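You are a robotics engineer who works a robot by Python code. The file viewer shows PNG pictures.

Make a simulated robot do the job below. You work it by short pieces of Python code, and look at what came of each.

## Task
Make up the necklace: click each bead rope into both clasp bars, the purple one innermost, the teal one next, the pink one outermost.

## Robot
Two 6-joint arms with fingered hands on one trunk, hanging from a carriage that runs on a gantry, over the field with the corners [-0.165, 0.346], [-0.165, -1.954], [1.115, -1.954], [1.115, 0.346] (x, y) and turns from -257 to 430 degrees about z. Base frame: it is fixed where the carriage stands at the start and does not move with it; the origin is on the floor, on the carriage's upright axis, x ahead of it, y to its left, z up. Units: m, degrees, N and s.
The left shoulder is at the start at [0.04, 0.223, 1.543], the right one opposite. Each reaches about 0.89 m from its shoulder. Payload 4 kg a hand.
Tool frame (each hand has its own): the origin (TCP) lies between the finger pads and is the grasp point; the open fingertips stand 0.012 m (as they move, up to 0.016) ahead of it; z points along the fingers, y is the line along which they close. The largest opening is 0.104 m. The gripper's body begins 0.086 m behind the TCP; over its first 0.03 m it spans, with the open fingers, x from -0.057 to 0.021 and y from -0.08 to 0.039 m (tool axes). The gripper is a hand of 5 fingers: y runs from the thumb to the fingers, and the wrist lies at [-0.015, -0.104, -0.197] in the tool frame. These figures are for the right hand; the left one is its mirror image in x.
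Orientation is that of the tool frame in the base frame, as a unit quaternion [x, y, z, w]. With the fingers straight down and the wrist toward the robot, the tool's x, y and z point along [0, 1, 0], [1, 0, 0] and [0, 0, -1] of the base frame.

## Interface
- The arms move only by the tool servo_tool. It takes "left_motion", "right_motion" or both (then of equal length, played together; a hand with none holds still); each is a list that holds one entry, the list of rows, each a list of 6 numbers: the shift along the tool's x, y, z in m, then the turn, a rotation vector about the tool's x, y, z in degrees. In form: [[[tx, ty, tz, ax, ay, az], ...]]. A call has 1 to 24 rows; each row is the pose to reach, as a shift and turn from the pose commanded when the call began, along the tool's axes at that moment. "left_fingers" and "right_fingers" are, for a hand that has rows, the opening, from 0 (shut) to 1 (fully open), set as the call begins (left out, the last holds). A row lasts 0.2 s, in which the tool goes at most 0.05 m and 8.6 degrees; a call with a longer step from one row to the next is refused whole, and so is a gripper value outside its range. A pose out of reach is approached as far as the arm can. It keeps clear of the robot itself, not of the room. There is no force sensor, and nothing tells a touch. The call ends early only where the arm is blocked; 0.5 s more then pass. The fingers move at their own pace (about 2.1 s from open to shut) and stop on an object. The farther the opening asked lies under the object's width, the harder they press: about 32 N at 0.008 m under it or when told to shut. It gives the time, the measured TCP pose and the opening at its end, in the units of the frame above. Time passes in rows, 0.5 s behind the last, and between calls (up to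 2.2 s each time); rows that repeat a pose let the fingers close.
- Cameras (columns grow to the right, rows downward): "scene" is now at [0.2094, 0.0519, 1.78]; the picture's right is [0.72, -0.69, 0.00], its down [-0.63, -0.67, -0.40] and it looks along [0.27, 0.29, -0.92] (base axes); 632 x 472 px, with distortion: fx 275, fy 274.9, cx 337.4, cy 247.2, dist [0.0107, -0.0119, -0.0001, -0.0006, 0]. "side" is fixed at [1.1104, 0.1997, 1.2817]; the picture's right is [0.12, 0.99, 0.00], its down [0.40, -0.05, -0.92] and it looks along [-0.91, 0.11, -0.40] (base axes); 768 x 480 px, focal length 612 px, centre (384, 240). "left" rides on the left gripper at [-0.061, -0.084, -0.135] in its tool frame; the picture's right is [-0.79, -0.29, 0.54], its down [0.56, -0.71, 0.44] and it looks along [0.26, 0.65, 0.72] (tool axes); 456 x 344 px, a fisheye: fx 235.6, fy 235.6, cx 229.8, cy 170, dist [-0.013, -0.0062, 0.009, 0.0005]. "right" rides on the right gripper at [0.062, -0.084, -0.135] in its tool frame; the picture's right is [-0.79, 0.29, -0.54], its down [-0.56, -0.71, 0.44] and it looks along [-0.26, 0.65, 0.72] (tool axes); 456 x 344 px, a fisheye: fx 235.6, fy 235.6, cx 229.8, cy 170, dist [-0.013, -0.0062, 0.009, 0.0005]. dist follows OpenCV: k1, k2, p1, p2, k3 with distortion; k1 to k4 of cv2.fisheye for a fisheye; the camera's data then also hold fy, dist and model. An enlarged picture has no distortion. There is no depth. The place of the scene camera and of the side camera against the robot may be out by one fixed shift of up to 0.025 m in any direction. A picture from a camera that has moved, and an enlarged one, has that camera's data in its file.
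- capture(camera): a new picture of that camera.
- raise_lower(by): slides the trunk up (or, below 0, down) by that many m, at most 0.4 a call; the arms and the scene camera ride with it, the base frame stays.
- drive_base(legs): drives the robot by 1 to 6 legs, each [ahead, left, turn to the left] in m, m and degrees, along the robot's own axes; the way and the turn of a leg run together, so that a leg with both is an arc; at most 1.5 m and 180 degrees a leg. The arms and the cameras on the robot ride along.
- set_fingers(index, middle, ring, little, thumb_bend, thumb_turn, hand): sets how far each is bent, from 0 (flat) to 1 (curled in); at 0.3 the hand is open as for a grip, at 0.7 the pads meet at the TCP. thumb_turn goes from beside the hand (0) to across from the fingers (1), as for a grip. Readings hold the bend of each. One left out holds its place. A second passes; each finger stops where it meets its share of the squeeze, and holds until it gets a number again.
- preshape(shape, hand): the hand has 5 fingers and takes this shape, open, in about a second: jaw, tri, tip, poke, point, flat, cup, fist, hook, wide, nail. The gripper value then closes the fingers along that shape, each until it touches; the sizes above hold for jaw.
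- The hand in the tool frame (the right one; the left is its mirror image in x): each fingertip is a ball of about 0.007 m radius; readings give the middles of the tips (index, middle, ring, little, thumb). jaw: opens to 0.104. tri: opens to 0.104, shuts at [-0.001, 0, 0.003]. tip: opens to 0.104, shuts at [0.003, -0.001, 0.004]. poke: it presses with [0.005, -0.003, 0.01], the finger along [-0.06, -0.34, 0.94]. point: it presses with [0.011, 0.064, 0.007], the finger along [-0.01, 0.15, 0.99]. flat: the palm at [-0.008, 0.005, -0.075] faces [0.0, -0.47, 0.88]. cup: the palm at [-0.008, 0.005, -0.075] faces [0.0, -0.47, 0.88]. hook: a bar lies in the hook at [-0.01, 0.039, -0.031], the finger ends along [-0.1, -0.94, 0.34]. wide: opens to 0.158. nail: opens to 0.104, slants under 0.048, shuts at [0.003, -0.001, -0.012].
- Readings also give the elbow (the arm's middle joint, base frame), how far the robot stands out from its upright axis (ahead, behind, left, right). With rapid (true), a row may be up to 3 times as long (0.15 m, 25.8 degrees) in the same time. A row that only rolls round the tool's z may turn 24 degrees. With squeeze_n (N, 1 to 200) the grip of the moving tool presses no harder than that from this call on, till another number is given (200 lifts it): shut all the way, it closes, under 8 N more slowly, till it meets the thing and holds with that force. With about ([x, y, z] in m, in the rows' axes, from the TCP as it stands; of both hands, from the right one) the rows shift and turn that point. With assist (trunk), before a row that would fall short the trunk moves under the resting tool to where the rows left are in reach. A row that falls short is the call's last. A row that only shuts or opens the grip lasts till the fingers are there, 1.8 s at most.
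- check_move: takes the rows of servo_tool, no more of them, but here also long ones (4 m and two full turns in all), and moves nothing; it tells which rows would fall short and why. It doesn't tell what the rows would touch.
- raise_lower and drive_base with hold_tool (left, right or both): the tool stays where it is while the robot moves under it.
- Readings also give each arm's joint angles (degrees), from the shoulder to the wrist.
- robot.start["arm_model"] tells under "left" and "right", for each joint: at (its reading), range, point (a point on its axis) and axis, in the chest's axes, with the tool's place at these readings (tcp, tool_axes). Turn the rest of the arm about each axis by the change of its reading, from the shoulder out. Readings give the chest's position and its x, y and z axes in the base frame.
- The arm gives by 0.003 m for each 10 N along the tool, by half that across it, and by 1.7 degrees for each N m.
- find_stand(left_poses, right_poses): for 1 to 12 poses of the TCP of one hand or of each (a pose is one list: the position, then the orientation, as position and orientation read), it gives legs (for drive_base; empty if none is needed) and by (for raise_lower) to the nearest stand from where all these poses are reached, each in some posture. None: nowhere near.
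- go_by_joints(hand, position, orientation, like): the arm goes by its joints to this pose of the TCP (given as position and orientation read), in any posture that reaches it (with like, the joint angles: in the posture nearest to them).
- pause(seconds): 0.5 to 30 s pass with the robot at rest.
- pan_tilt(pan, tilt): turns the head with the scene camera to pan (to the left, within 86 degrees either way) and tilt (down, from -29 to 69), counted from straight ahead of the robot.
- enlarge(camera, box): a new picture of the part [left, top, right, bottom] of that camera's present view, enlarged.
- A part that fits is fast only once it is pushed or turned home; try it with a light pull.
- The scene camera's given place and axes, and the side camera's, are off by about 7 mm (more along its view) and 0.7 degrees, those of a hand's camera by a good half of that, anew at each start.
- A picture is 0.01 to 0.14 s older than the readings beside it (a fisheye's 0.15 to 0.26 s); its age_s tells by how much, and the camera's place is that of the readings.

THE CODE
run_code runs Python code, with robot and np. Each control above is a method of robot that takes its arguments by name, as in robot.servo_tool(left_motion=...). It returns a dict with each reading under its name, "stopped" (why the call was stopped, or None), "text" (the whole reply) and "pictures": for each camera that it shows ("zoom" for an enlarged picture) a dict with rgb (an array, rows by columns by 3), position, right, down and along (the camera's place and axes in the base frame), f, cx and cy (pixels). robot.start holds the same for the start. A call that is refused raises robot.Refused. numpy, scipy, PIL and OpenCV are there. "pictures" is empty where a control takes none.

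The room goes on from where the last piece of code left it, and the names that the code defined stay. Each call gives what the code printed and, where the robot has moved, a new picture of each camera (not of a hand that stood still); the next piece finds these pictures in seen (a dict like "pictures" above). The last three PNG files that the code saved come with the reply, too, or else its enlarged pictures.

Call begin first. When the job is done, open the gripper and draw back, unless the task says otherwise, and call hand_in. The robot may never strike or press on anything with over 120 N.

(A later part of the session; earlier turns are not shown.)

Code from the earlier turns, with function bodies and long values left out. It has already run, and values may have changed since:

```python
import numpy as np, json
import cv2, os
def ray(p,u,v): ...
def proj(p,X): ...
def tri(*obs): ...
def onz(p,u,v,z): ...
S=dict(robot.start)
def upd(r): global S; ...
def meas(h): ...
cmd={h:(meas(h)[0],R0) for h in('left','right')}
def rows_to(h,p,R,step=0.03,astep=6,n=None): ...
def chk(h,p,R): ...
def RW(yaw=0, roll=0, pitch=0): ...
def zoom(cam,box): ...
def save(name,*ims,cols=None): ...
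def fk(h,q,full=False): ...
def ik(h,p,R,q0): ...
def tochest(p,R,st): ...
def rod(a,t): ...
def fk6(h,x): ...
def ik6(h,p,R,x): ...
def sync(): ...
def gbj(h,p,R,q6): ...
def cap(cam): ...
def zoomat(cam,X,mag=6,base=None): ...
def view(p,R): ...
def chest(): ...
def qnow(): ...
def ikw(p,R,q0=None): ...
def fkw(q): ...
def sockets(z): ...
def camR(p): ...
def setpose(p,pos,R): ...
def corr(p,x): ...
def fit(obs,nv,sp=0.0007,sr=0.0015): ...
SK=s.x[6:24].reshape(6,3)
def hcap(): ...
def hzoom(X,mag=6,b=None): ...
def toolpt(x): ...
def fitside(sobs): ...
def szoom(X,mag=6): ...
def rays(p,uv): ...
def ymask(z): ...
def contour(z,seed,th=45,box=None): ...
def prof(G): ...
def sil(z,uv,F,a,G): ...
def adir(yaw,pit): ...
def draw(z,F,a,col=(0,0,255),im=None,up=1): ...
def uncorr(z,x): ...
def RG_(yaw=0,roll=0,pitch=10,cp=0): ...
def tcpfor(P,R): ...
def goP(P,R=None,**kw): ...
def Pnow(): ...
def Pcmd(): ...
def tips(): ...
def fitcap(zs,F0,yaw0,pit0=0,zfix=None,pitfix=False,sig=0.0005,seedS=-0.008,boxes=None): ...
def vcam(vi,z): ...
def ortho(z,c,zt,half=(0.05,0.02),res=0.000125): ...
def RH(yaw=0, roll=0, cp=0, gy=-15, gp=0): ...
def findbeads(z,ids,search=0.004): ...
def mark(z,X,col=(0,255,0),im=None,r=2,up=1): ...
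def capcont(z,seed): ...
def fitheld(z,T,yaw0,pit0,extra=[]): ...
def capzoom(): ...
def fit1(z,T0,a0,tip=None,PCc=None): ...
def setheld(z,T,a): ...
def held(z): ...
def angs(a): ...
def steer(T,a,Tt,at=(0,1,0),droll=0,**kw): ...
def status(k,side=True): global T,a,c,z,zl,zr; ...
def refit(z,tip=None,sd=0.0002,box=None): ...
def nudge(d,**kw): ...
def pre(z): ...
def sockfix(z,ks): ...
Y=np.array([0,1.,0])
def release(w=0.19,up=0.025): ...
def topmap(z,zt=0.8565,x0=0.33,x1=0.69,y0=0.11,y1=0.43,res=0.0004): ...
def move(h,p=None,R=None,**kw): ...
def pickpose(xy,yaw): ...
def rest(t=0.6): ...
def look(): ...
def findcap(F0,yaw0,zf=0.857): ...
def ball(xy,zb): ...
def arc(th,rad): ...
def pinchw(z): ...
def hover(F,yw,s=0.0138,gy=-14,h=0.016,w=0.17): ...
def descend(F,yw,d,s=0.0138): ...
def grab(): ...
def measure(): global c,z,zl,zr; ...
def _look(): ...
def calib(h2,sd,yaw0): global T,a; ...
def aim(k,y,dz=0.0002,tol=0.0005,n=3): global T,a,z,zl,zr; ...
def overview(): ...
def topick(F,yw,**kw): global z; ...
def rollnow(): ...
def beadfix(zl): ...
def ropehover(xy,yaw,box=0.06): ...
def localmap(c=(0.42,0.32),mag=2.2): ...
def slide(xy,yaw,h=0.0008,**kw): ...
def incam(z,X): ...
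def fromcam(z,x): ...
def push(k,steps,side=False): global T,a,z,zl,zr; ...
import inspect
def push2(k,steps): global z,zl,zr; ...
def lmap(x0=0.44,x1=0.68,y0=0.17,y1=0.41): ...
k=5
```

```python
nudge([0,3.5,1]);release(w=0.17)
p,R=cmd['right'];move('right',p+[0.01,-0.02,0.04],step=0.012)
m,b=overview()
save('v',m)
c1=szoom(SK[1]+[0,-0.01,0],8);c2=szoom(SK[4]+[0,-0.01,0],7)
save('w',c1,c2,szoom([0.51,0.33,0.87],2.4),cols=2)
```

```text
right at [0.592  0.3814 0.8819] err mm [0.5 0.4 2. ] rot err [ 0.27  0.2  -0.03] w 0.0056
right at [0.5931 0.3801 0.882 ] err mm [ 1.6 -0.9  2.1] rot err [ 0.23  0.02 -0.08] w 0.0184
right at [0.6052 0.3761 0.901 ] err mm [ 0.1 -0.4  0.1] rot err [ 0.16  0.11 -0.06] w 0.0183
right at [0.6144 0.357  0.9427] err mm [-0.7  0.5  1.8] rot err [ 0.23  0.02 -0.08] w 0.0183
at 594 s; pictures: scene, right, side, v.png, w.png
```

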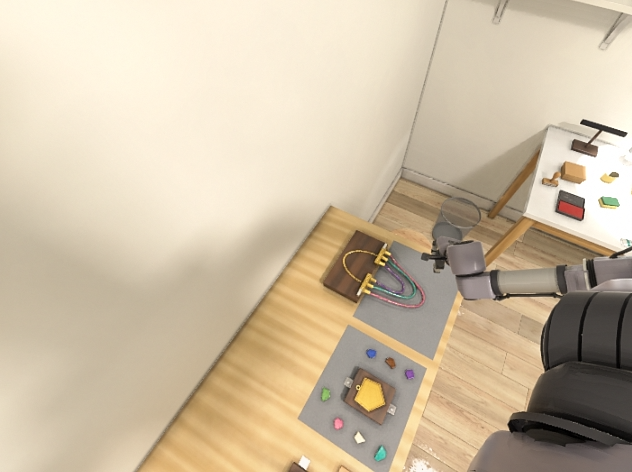

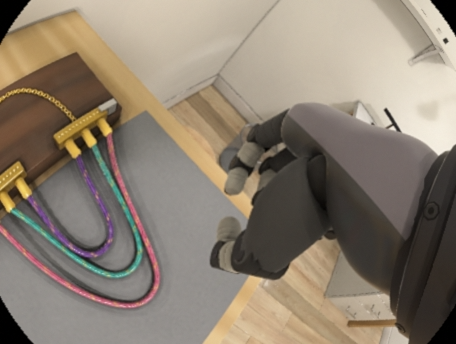

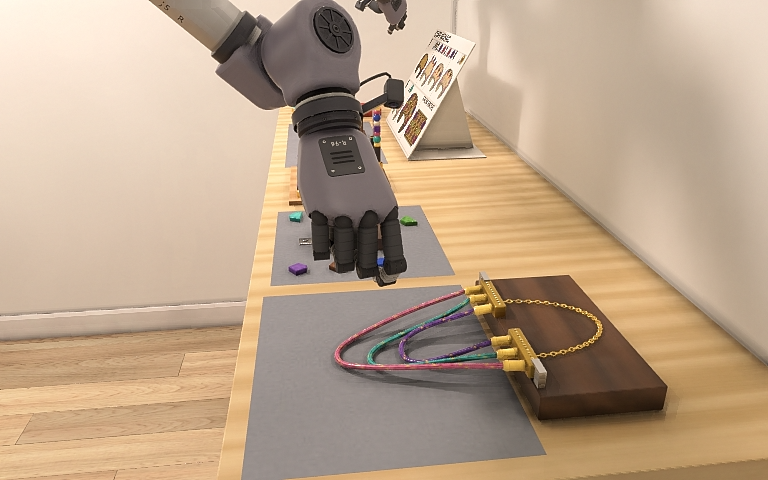

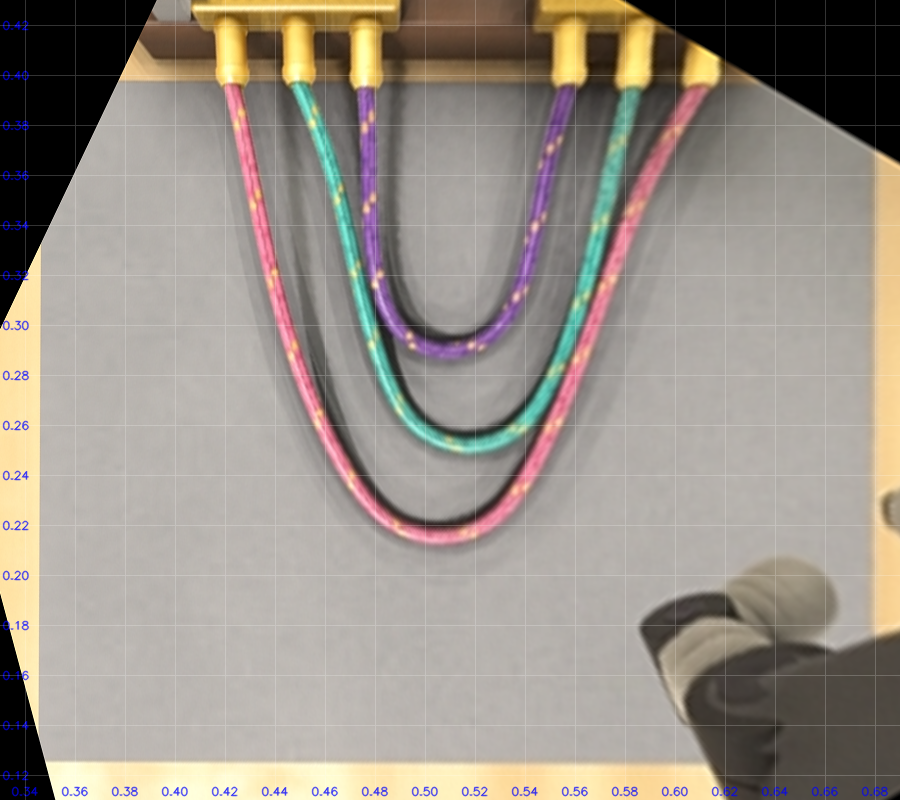

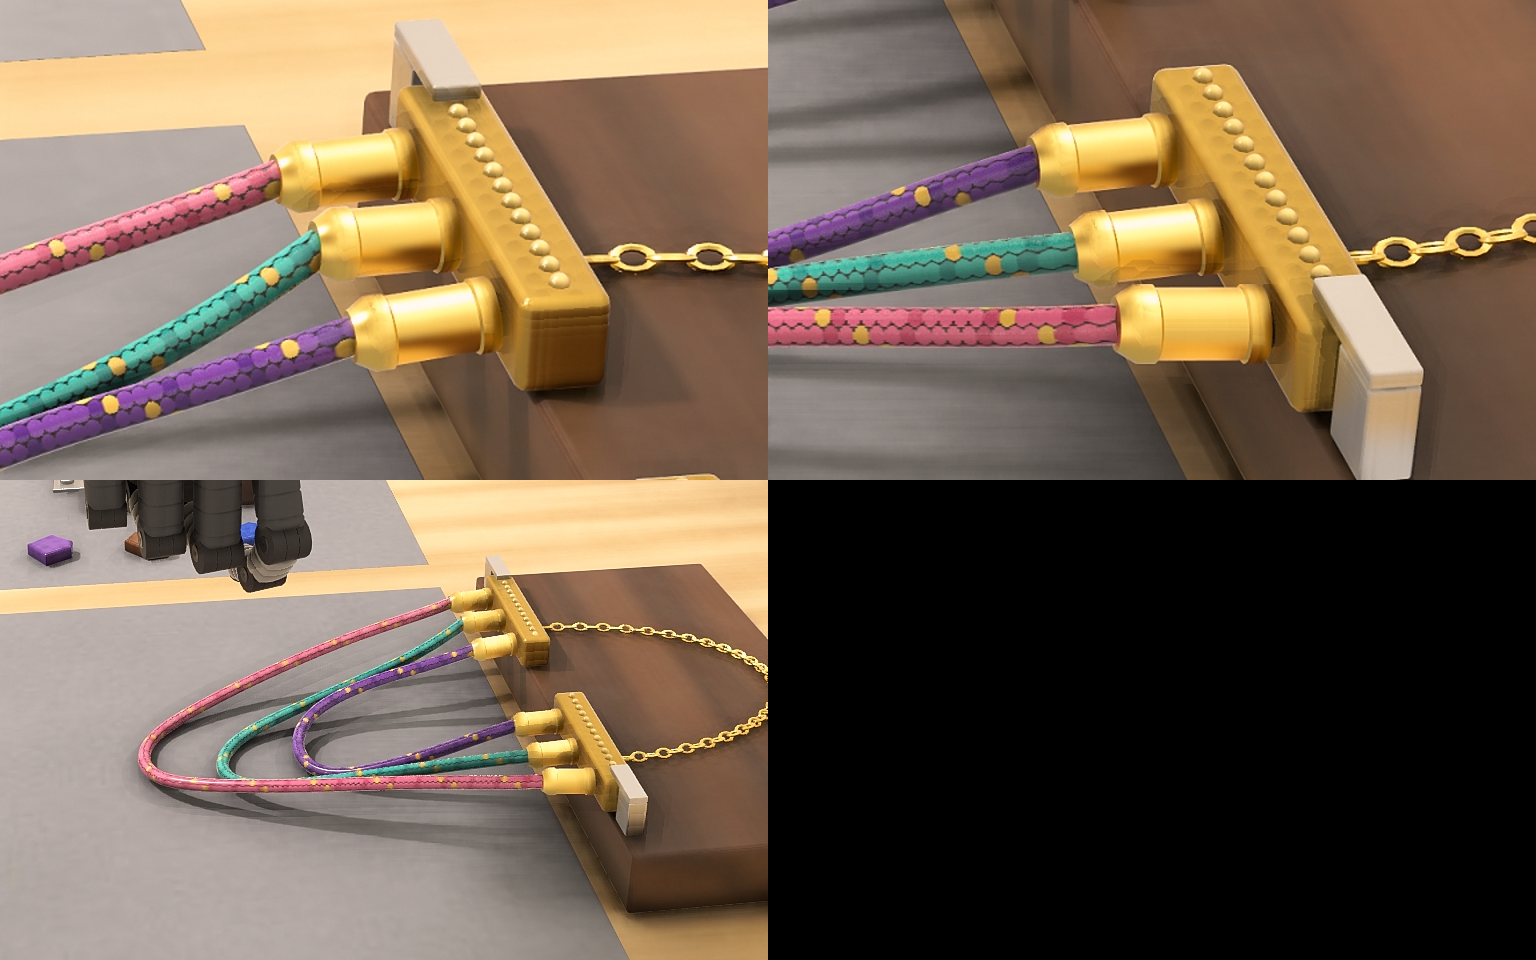

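```python
c=szoom(SK[5]+[-0.012,-0.008,0],11)
z=pre(hzoom(SK[4]+[0,-0.008,0],6))
im=c['rgb'].copy()
for kk in (4,5): im=draw(c,SK[kk],Y,(255,0,0),im=im) if 'im' in inspect.signature(draw).parameters else draw(c,SK[kk],Y,(255,0,0))
save('v',c,im,cv2.resize(z['rgb'],None,fx=1.05,fy=1.05),cols=2)
```

```text
at 594 s; pictures: v.png
```

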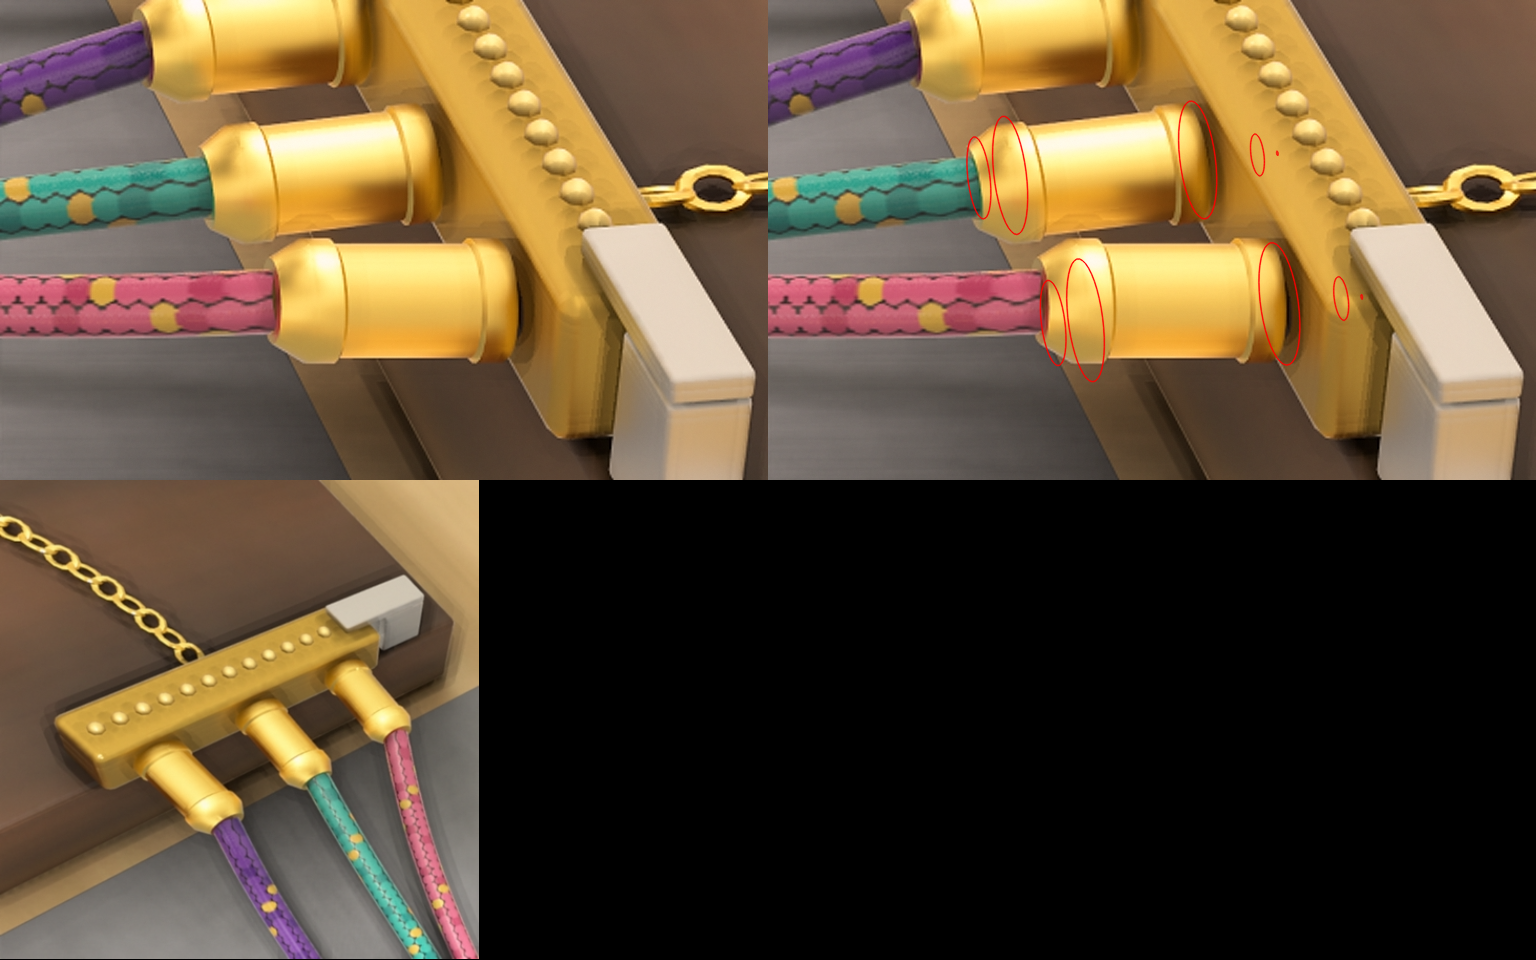

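```python
Rg=RH(0,-33,gy=-17);tz=Rg.apply([0,0,1])
Pg=SK[5]+[0,-0.0140,0]
goP(Pg-tz*0.06+[0,-0.02,0.02],Rg,step=0.015,astep=5,fingers=0.155)
goP(Pg-tz*0.018,Rg,step=0.008,hold=1)
z,zl,zr,ob=look();e=pinchw(z)-(Pg-tz*0.018);print((e*1e3).round(1))
save('v',mark(z,pinchw(z)+tz*0.018,im=draw(z,SK[5],Y,(255,0,0))))
```

```text
right at [0.6246 0.3653 0.949 ] err mm [-1.1  0.8  0.3] rot err [ 0.41 -0.   -0.17] w 0.0151
right at [0.603  0.3855 0.8937] err mm [0.2 1.  0.2] rot err [ 0.52  0.04 -0.11] w 0.0151
beads L9 R4 shift [1.65 0.7  1.69] [0.   0.13 0.27] rms mm 0.12
[1.  2.2 1.4]
at 599 s; pictures: scene, right, side, v.png
```

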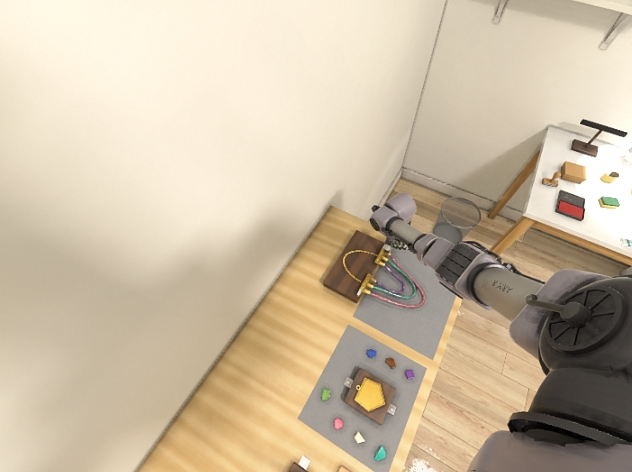

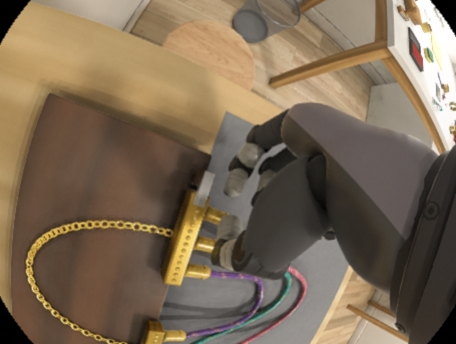

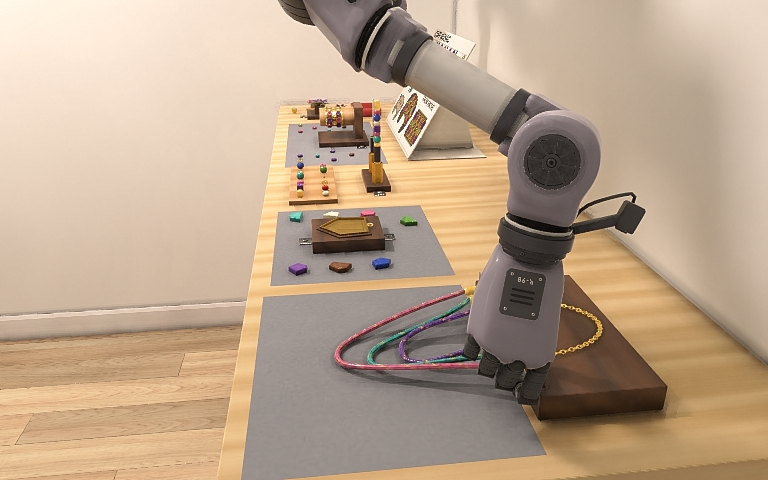

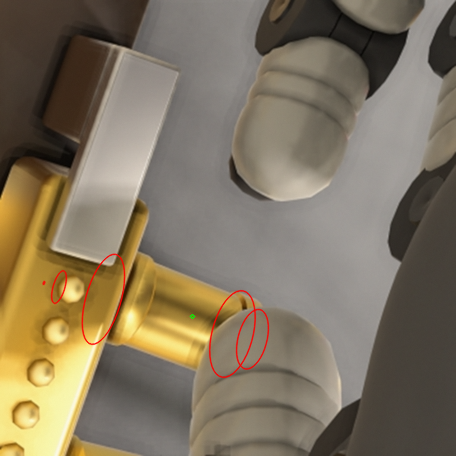

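```python
p=cmd['right'][0]-e+[0,-0.0005,0];move('right',p,step=0.002,hold=0,quiet=True)
move('right',p+tz*0.018,step=0.003,hold=1)
z,zl,zr,ob=look();e=pinchw(z)-(Pg+[0,-0.0005,0]);print((e*1e3).round(1))
if np.abs(e).max()>0.0008:
    nudge(-e*1e3);z,zl,zr,ob=look();e=pinchw(z)-(Pg+[0,-0.0005,0]);print((e*1e3).round(1))
i1=mark(z,pinchw(z),im=draw(z,SK[5],Y,(255,0,0)))
move('right',fingers=0,squeeze_n=6,hold=4)
z,zl,zr,ob=look();print(((pinchw(z)-SK[5])*1e3).round(1))
save('v',i1,mark(z,pinchw(z),im=draw(z,SK[5],Y,(255,0,0))))
```

```text
right at [0.5929 0.3813 0.877 ] err mm [ 0.9 -0.5 -0. ] rot err [ 0.35 -0.09 -0.06] w 0.0152
beads L7 R5 shift [ 0.68 -0.25 -0.66] [ 0.   -0.03 -0.02] rms mm 0.07
[-1.5 -1.2 -1. ]
right at [0.5938 0.3827 0.8776] err mm [ 0.3 -0.3 -0.4] rot err [ 0.35 -0.09 -0.06] w 0.0152
beads L7 R5 shift [ 0.17 -0.19  0.42] [-0.01  0.02 -0.05] rms mm 0.07
[-0.5 -0.6  0.1]
right at [0.594  0.3829 0.8777] err mm [ 0.5 -0.1 -0.3] rot err [ 0.35 -0.09 -0.06] w 0.0079
beads L7 R5 shift [ 0.21 -0.11  0.43] [-0.01  0.03 -0.04] rms mm 0.06
[ -0.4 -14.9   0.2]
at 606 s; pictures: scene, right, side, v.png
```

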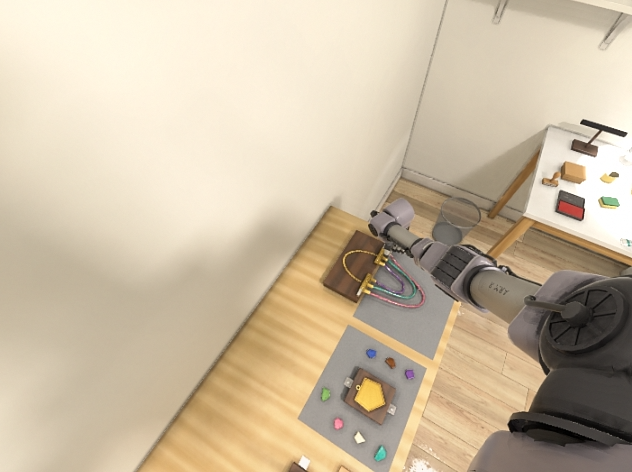

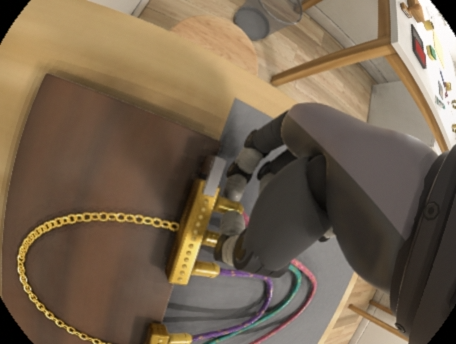

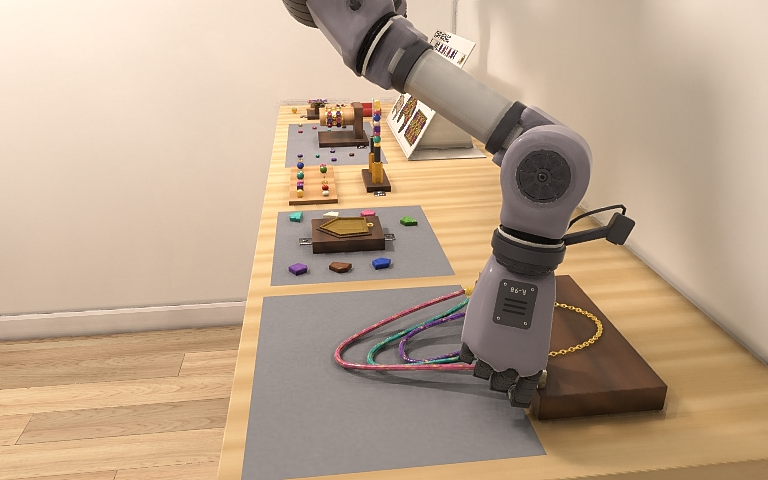

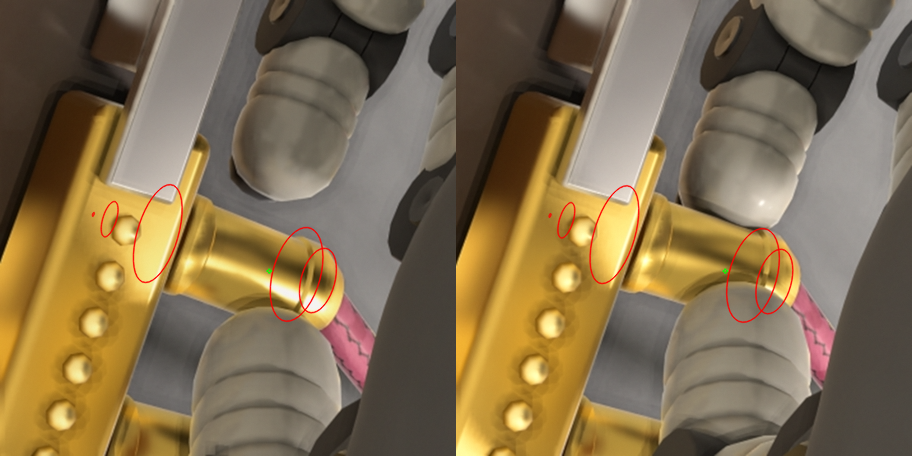

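```python
move('right',fingers=0,squeeze_n=12,hold=2)
ims=[]
for dd in ([0,3,-1.0],[0,2,0],[0,-5,0],[0,-3.5,0],[0,4,0],[0,4,0]):
    nudge(dd,quiet=True);z,zl,zr,ob=look();print('  pinch',((pinchw(z)-SK[5])*1e3).round(1),'err',((meas('right')[0]-cmd['right'][0])*1e3).round(1),S['right_width'])
    ims.append(draw(z,SK[5],Y,(255,0,0)))
save('v',*ims,cols=3)
```

```text
right at [0.5941 0.383  0.8779] err mm [ 0.6  0.  -0.1] rot err [ 0.35 -0.09 -0.06] w 0.0062
beads L7 R5 shift [-0.06 -0.72  0.75] [-0.03  0.02 -0.02] rms mm 0.05
  pinch [  0.5 -13.7  -0.3] err [ 0.  -2.8  0.5] 0.0046
beads L6 R5 shift [ 0.49 -0.48  0.52] [-0.02 -0.   -0.02] rms mm 0.04
  pinch [  0.6 -13.2  -1.3] err [ 0.1 -4.1  0.7] 0.0045
beads L7 R5 shift [0.14 0.06 1.04] [-0.01  0.03 -0.06] rms mm 0.04
  pinch [ -0.  -14.   -0.5] err [ 0.5 -0.3  2. ] 0.0045
beads L7 R5 shift [-0.38 -0.68  0.89] [-0.03  0.02 -0.1 ] rms mm 0.06
  pinch [  0.2 -15.1  -0.1] err [0.3 3.1 3.2] 0.0046
beads L7 R5 shift [0.07 0.47 0.58] [ 0.01  0.03 -0.06] rms mm 0.06
  pinch [  0.1 -14.9  -0.5] err [ 0.1 -0.6  2.9] 0.0046
beads L6 R5 shift [ 0.36 -1.15  0.66] [-0.04 -0.   -0.01] rms mm 0.04
  pinch [  0.3 -13.8  -1. ] err [ 1.2 -5.  -0. ] 0.0045
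at 616 s; pictures: scene, side, v.png
```

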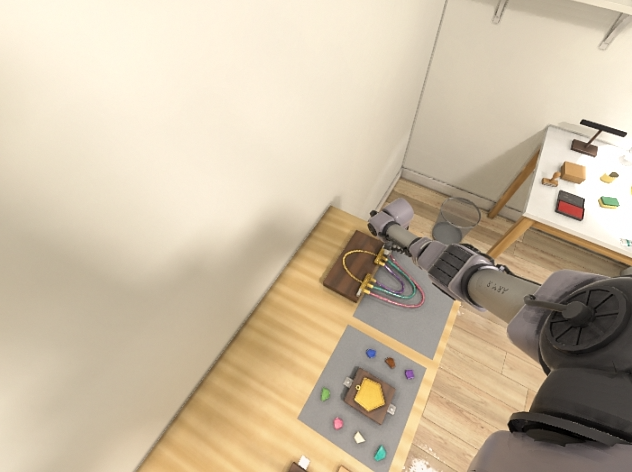

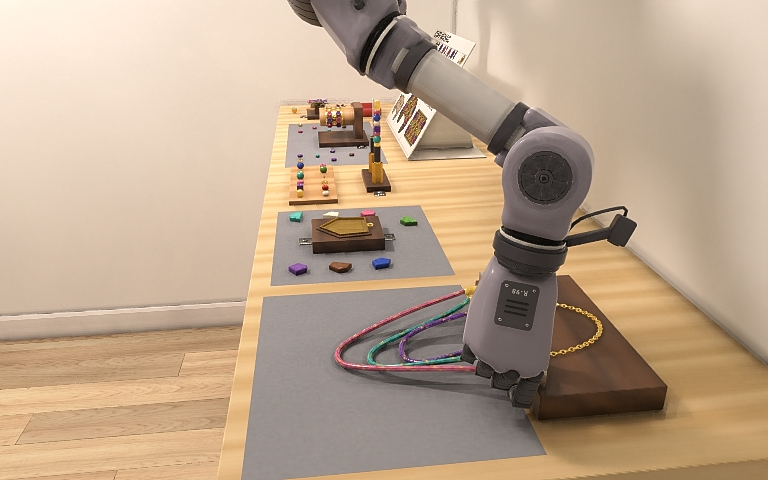

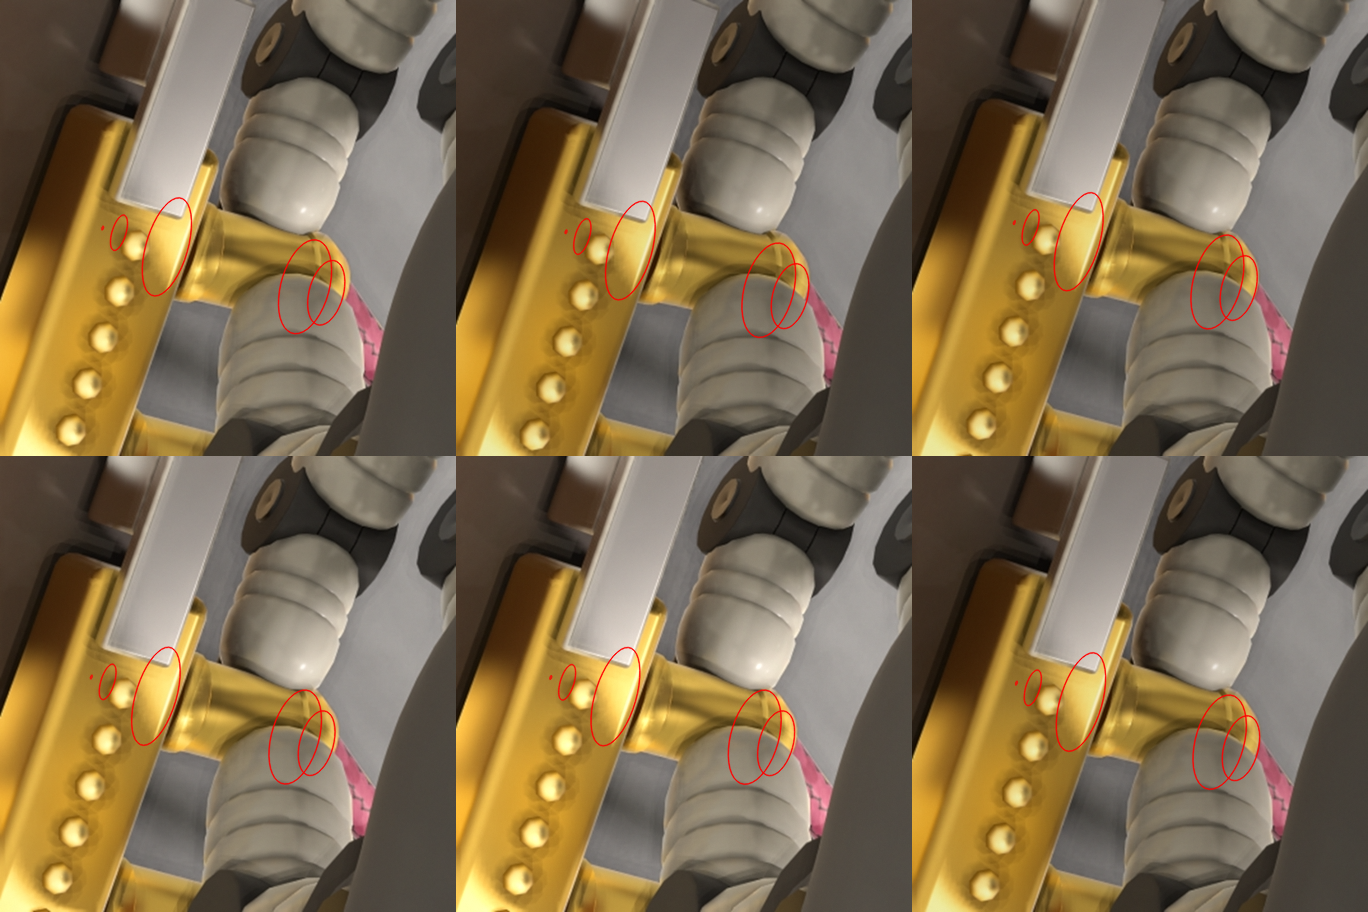

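```python
nudge([-0.8,-4,0.3]);move('right',fingers=0.155,hold=3)
nudge([0.5,-1,0.5],hold=0)
p,R=cmd['right'];move('right',p+R.apply([0,0,-0.028])+[0,-0.006,0],step=0.005)
p,R=cmd['right'];move('right',p+[0.01,-0.02,0.04],step=0.012)
m,b=overview()
save('v',m)
c1=szoom(SK[1]+[0,-0.01,0],8);c2=szoom(SK[4]+[0,-0.01,0],7)
save('w',c1,c2,szoom([0.51,0.33,0.87],2.4),pre(hzoom(SK[4]+[0,-0.008,0],6)),cols=2)
```

```text
right at [0.5927 0.3834 0.8778] err mm [ 0.  -0.1  0.5] rot err [ 0.43 -0.02 -0.08] w 0.0048
right at [0.5922 0.3832 0.8774] err mm [-0.5 -0.3  0.1] rot err [ 0.41 -0.   -0.17] w 0.0159
right at [0.5942 0.3834 0.878 ] err mm [1.  0.9 0.2] rot err [ 0.41 -0.   -0.17] w 0.0159
right at [0.6075 0.3772 0.9019] err mm [-0.9  0.7  0.6] rot err [ 0.41 -0.18 -0.07] w 0.0159
right at [0.6194 0.3574 0.9428] err mm [1.  0.9 1.5] rot err [ 0.56 -0.2  -0.12] w 0.0159
at 626 s; pictures: scene, right, side, v.png, w.png
```

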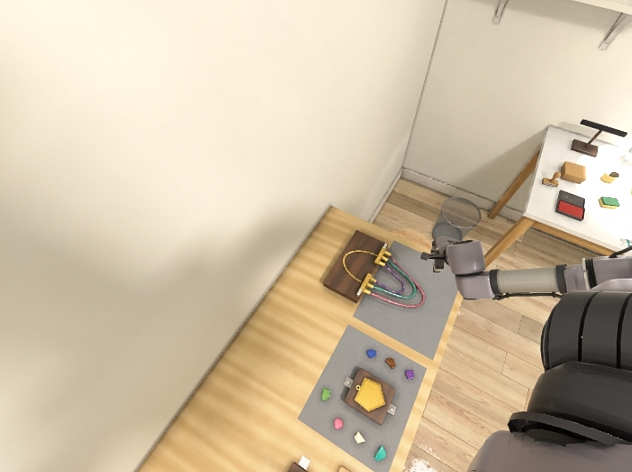

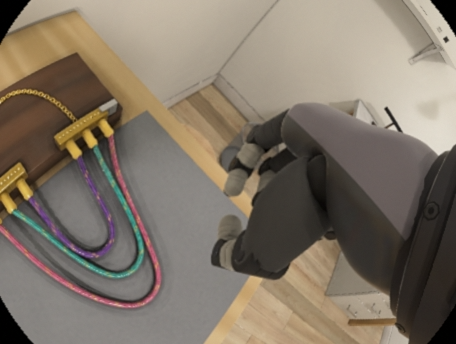

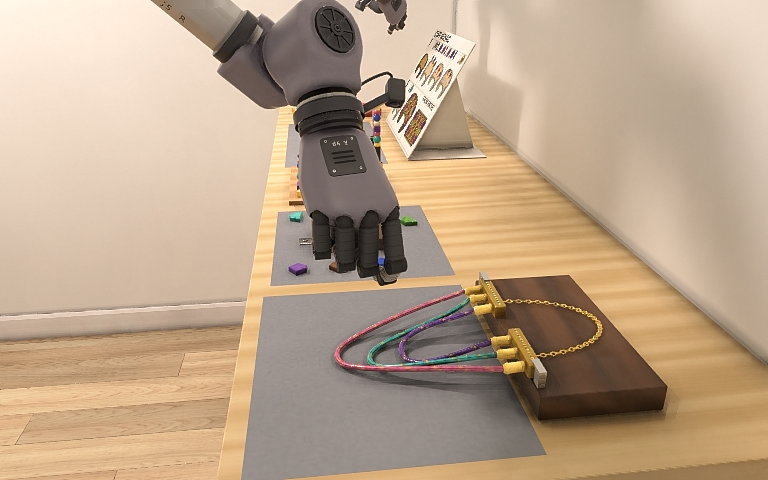

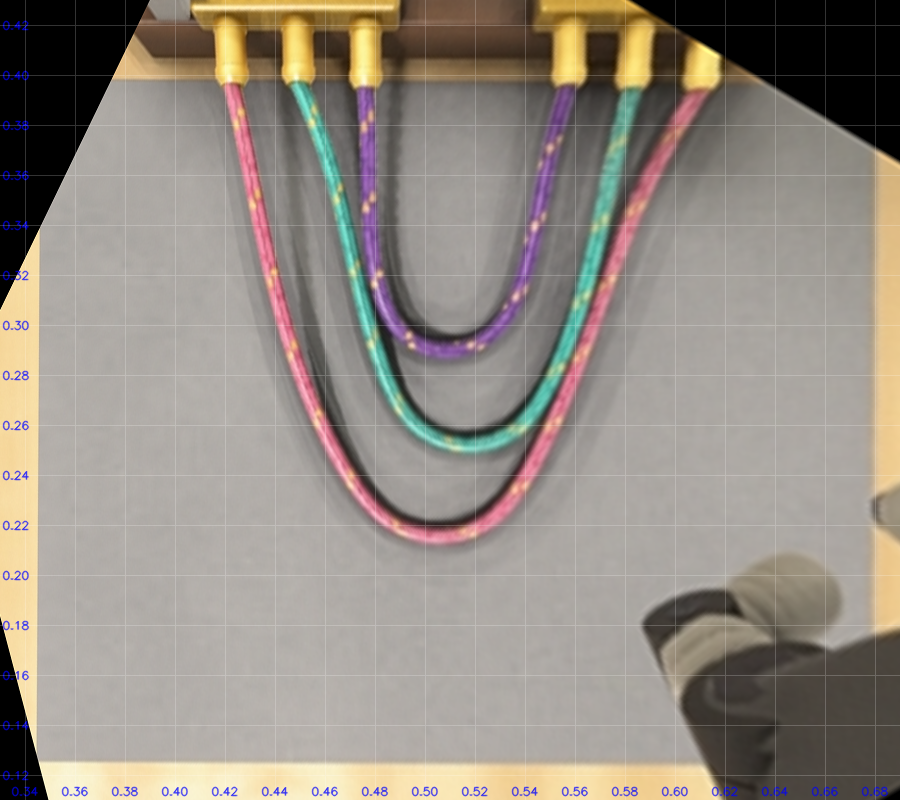

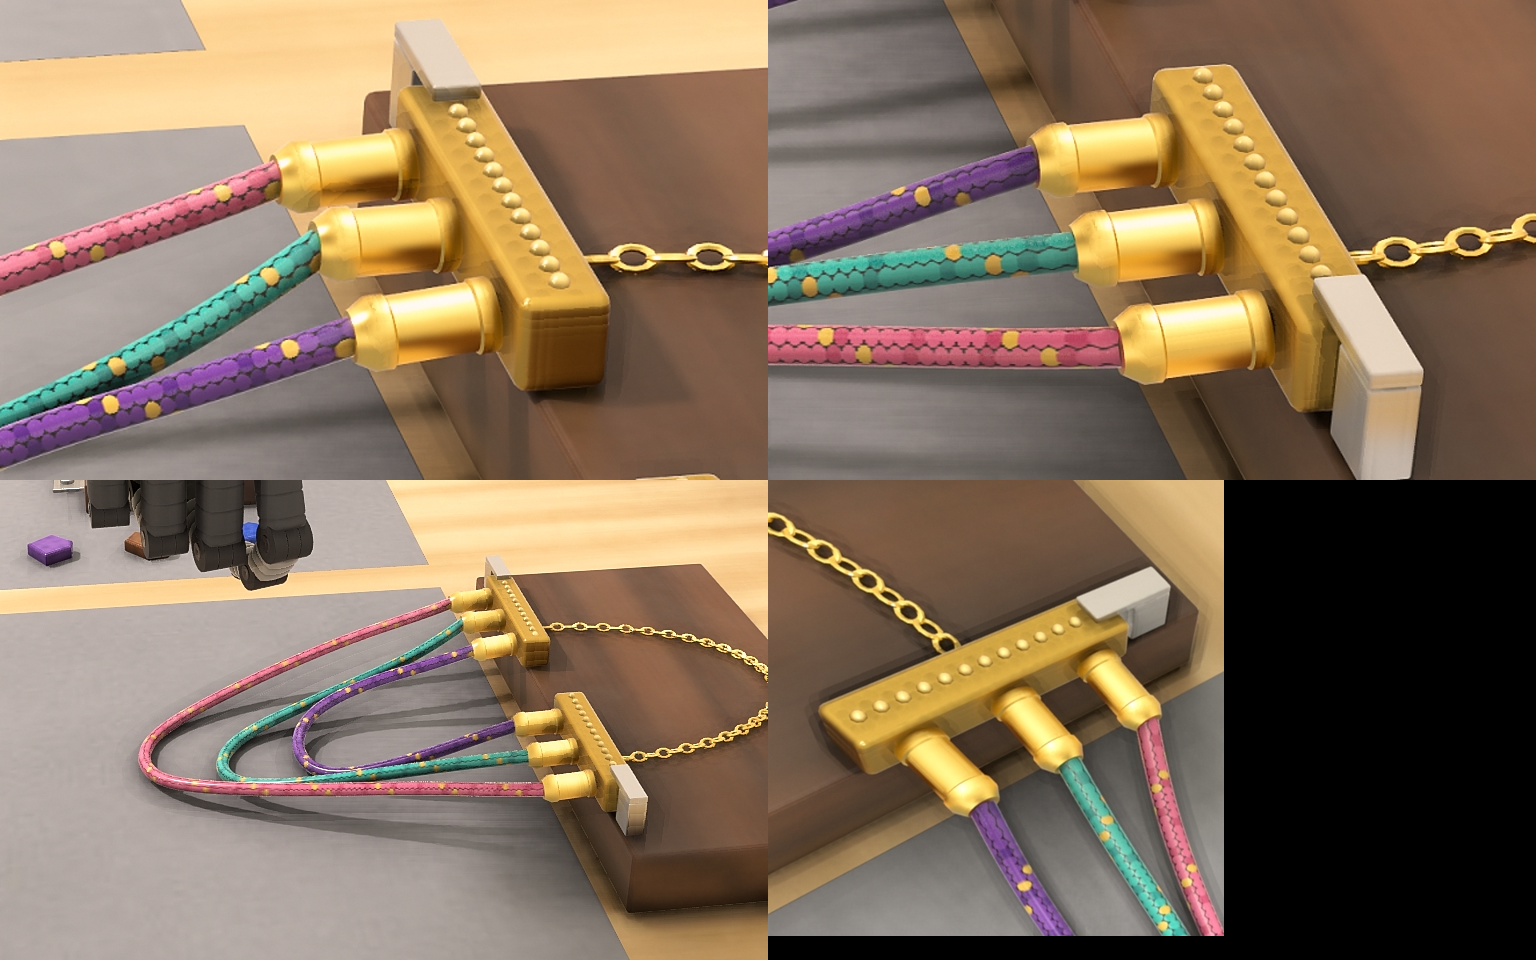

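```python
p,R=cmd['right'];move('right',p+[0,-0.08,0.12],step=0.02,fingers=1.0,hold=6)
rest(5.0)
s0=robot.start['pictures']['side']['rgb'];s1=robot.capture(camera='side')['pictures']['side']['rgb']
save('v',s0,s1);save('w',szoom(SK[1]+[0,-0.01,0],8),szoom(SK[4]+[0,-0.01,0],7))
```

```text
Traceback (most recent call last):
  File "code153", line 1, in <module>
    p,R=cmd['right'];move('right',p+[0,-0.08,0.12],step=0.02,fingers=1.0,hold=6)
                     ~~~~^^^^^^^^^^^^^^^^^^^^^^^^^^^^^^^^^^^^^^^^^^^^^^^^^^^^^^^
  File "code53", line 9, in move
    if e>2e-3 or m<1.5 or abs(q[4])<10: raise RuntimeError('not sent: reach %s %s %s'%(t,q.round(),m))
                                        ^^^^^^^^^^^^^^^^^^^^^^^^^^^^^^^^^^^^^^^^^^^^^^^^^^^^^^^^^^^^^^
RuntimeError: not sent: reach 0.2 [-67.  66. 109.  -5. -51. 133.] -1.3692873435851425
at 626 s; pictures: none, as the robot has not moved
```

```python
r=robot.raise_lower(by=0.15);print(r['stopped'])
r=robot.servo_tool(right_motion=[[[0,0,0,0,0,0]]*8],right_fingers=1.0);print(r['stopped'],r['right_width'])
rest(5.0)
s0=robot.start['pictures']['side']['rgb'];s1=robot.capture(camera='side')['pictures']['side']['rgb']
save('v',s0,s1);save('w',szoom(SK[1]+[0,-0.01,0],8),szoom(SK[4]+[0,-0.01,0],7))
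```

```text
None
None 0.0991
at 638 s; pictures: scene, right, left, side, v.png, w.png
```

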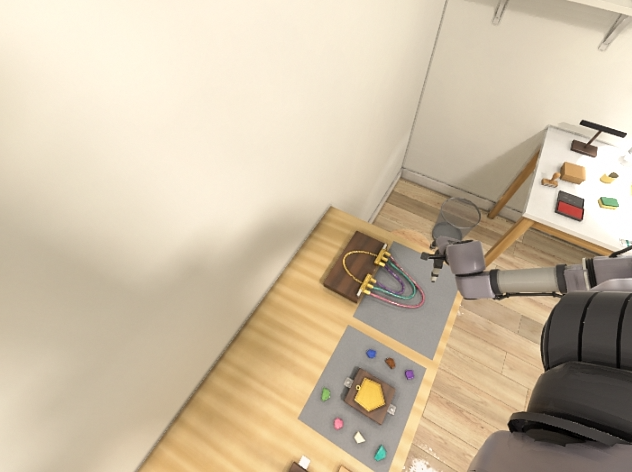

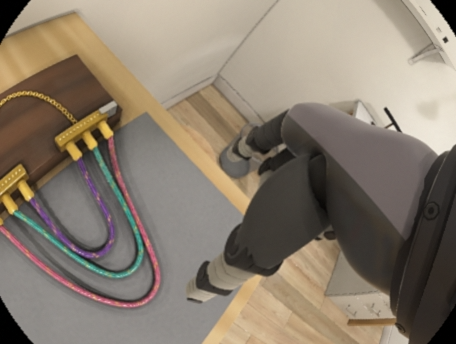

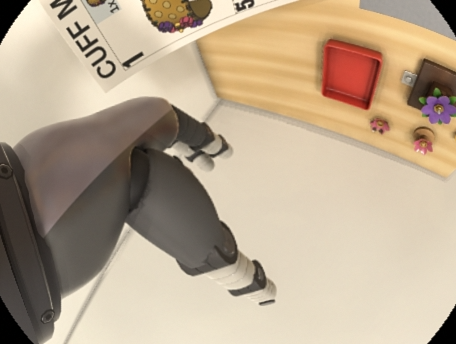

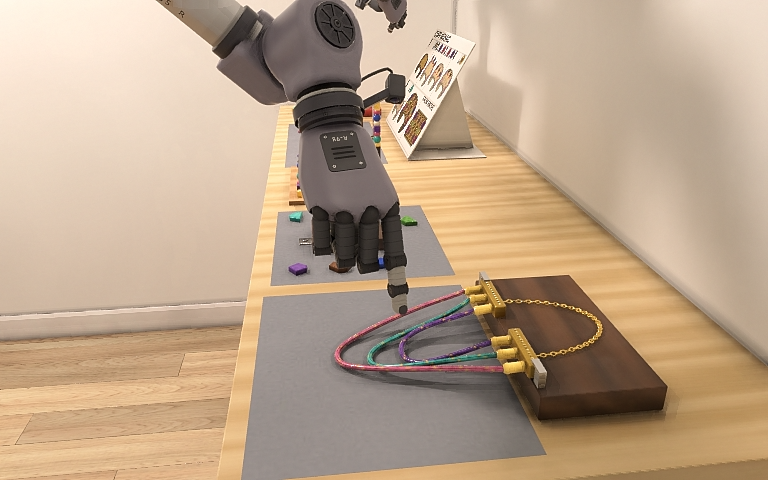

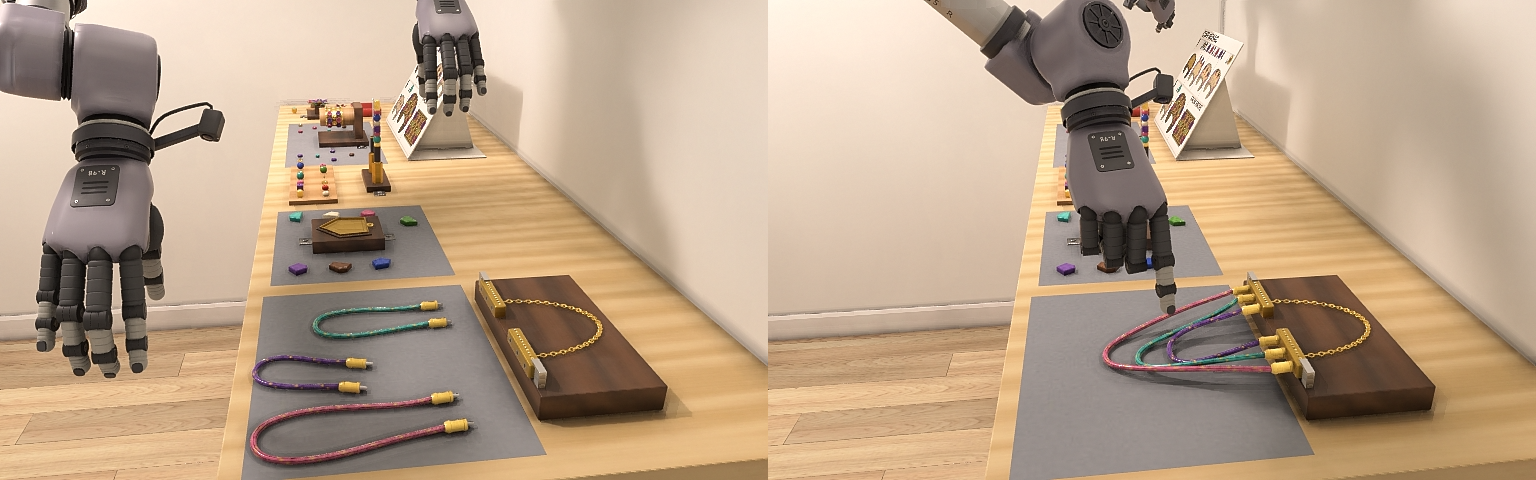

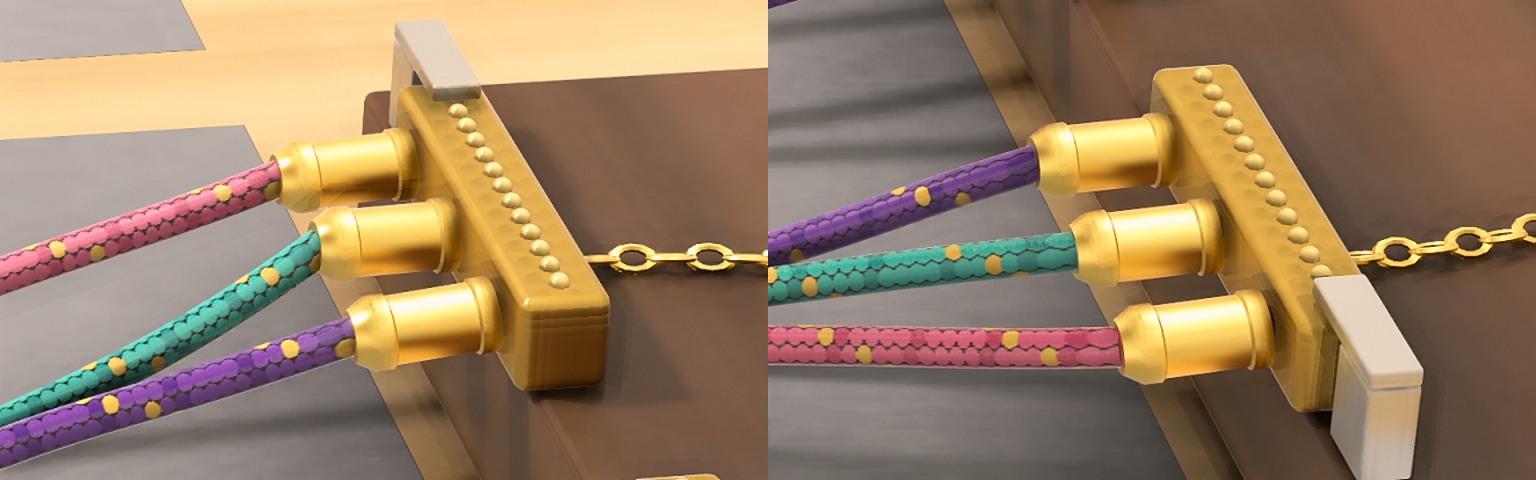

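```python
cmd['right']=meas('right');p,R=cmd['right'];print(p,qnow().round())
ok=False
for dv in ([0.08,-0.12,0.04],[0.10,-0.12,0.02],[0.10,-0.10,0.0],[0.12,-0.05,0.0]):
    try:
        move('right',p+dv,step=0.015);ok=True;print(dv);break
    except RuntimeError as ex: print(ex)
rest(1.0)
save('v',robot.start['pictures']['side']['rgb'],robot.capture(camera='side')['pictures']['side']['rgb'])
```

```text
[0.5798 0.2409 0.9945] [-53.  52. 105.  -2. -53. 114.]
not sent: reach 0.4 [-79.  76. 102. -13. -41. 154.] -12.854556836300034
not sent: reach 0.4 [-70.  67. 100.  -9. -40. 140.] -4.482191153218849
not sent: reach 0.6000000000000001 [-69.  65.  95.  -9. -36. 137.] -2.6346276547069607
right at [0.6989 0.1901 0.9946] err mm [-0.9 -0.8  0.1] rot err [-0.09  0.07  0.  ] w 0.0991
[0.12, -0.05, 0.0]
at 642 s; pictures: scene, right, side, v.png
```

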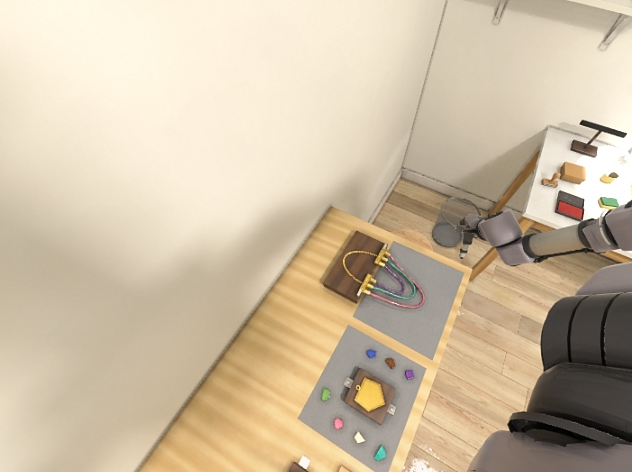

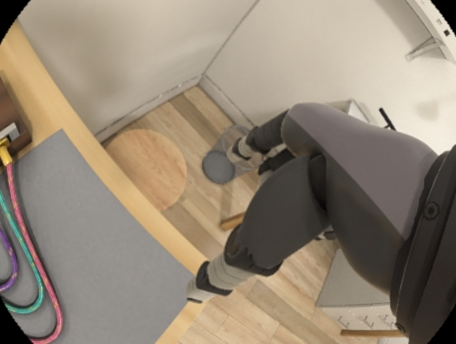

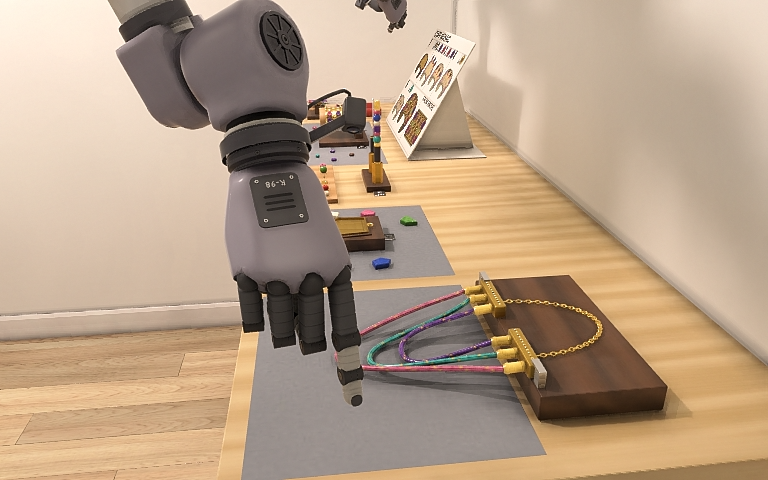

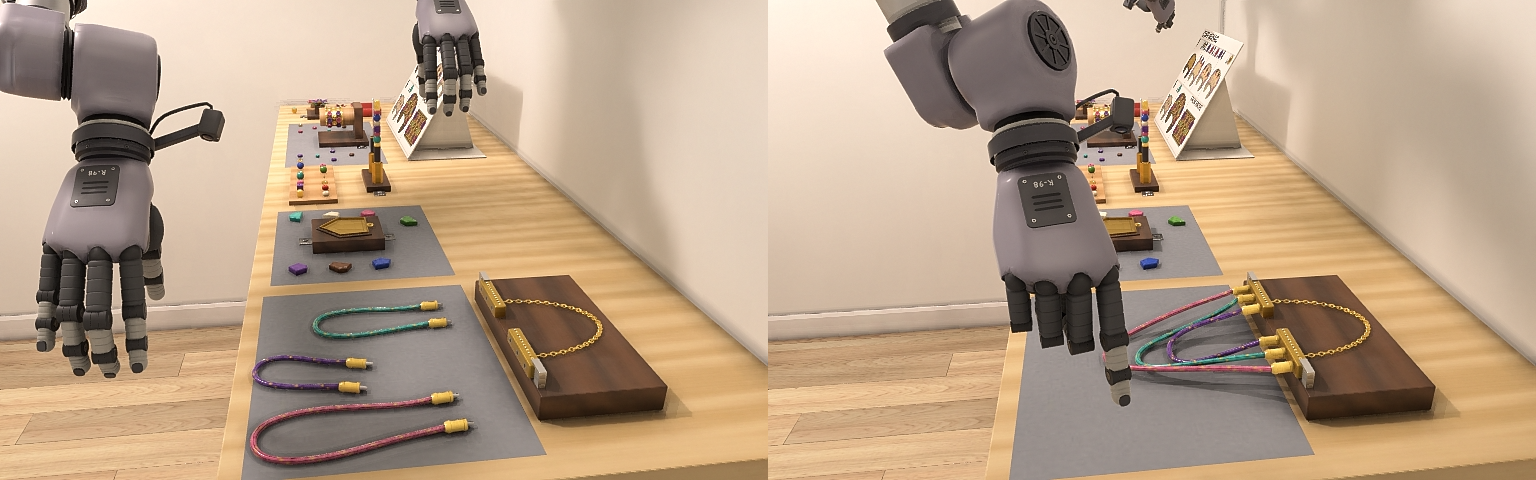

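Request:
hand_in()

```text
Handed in.
```

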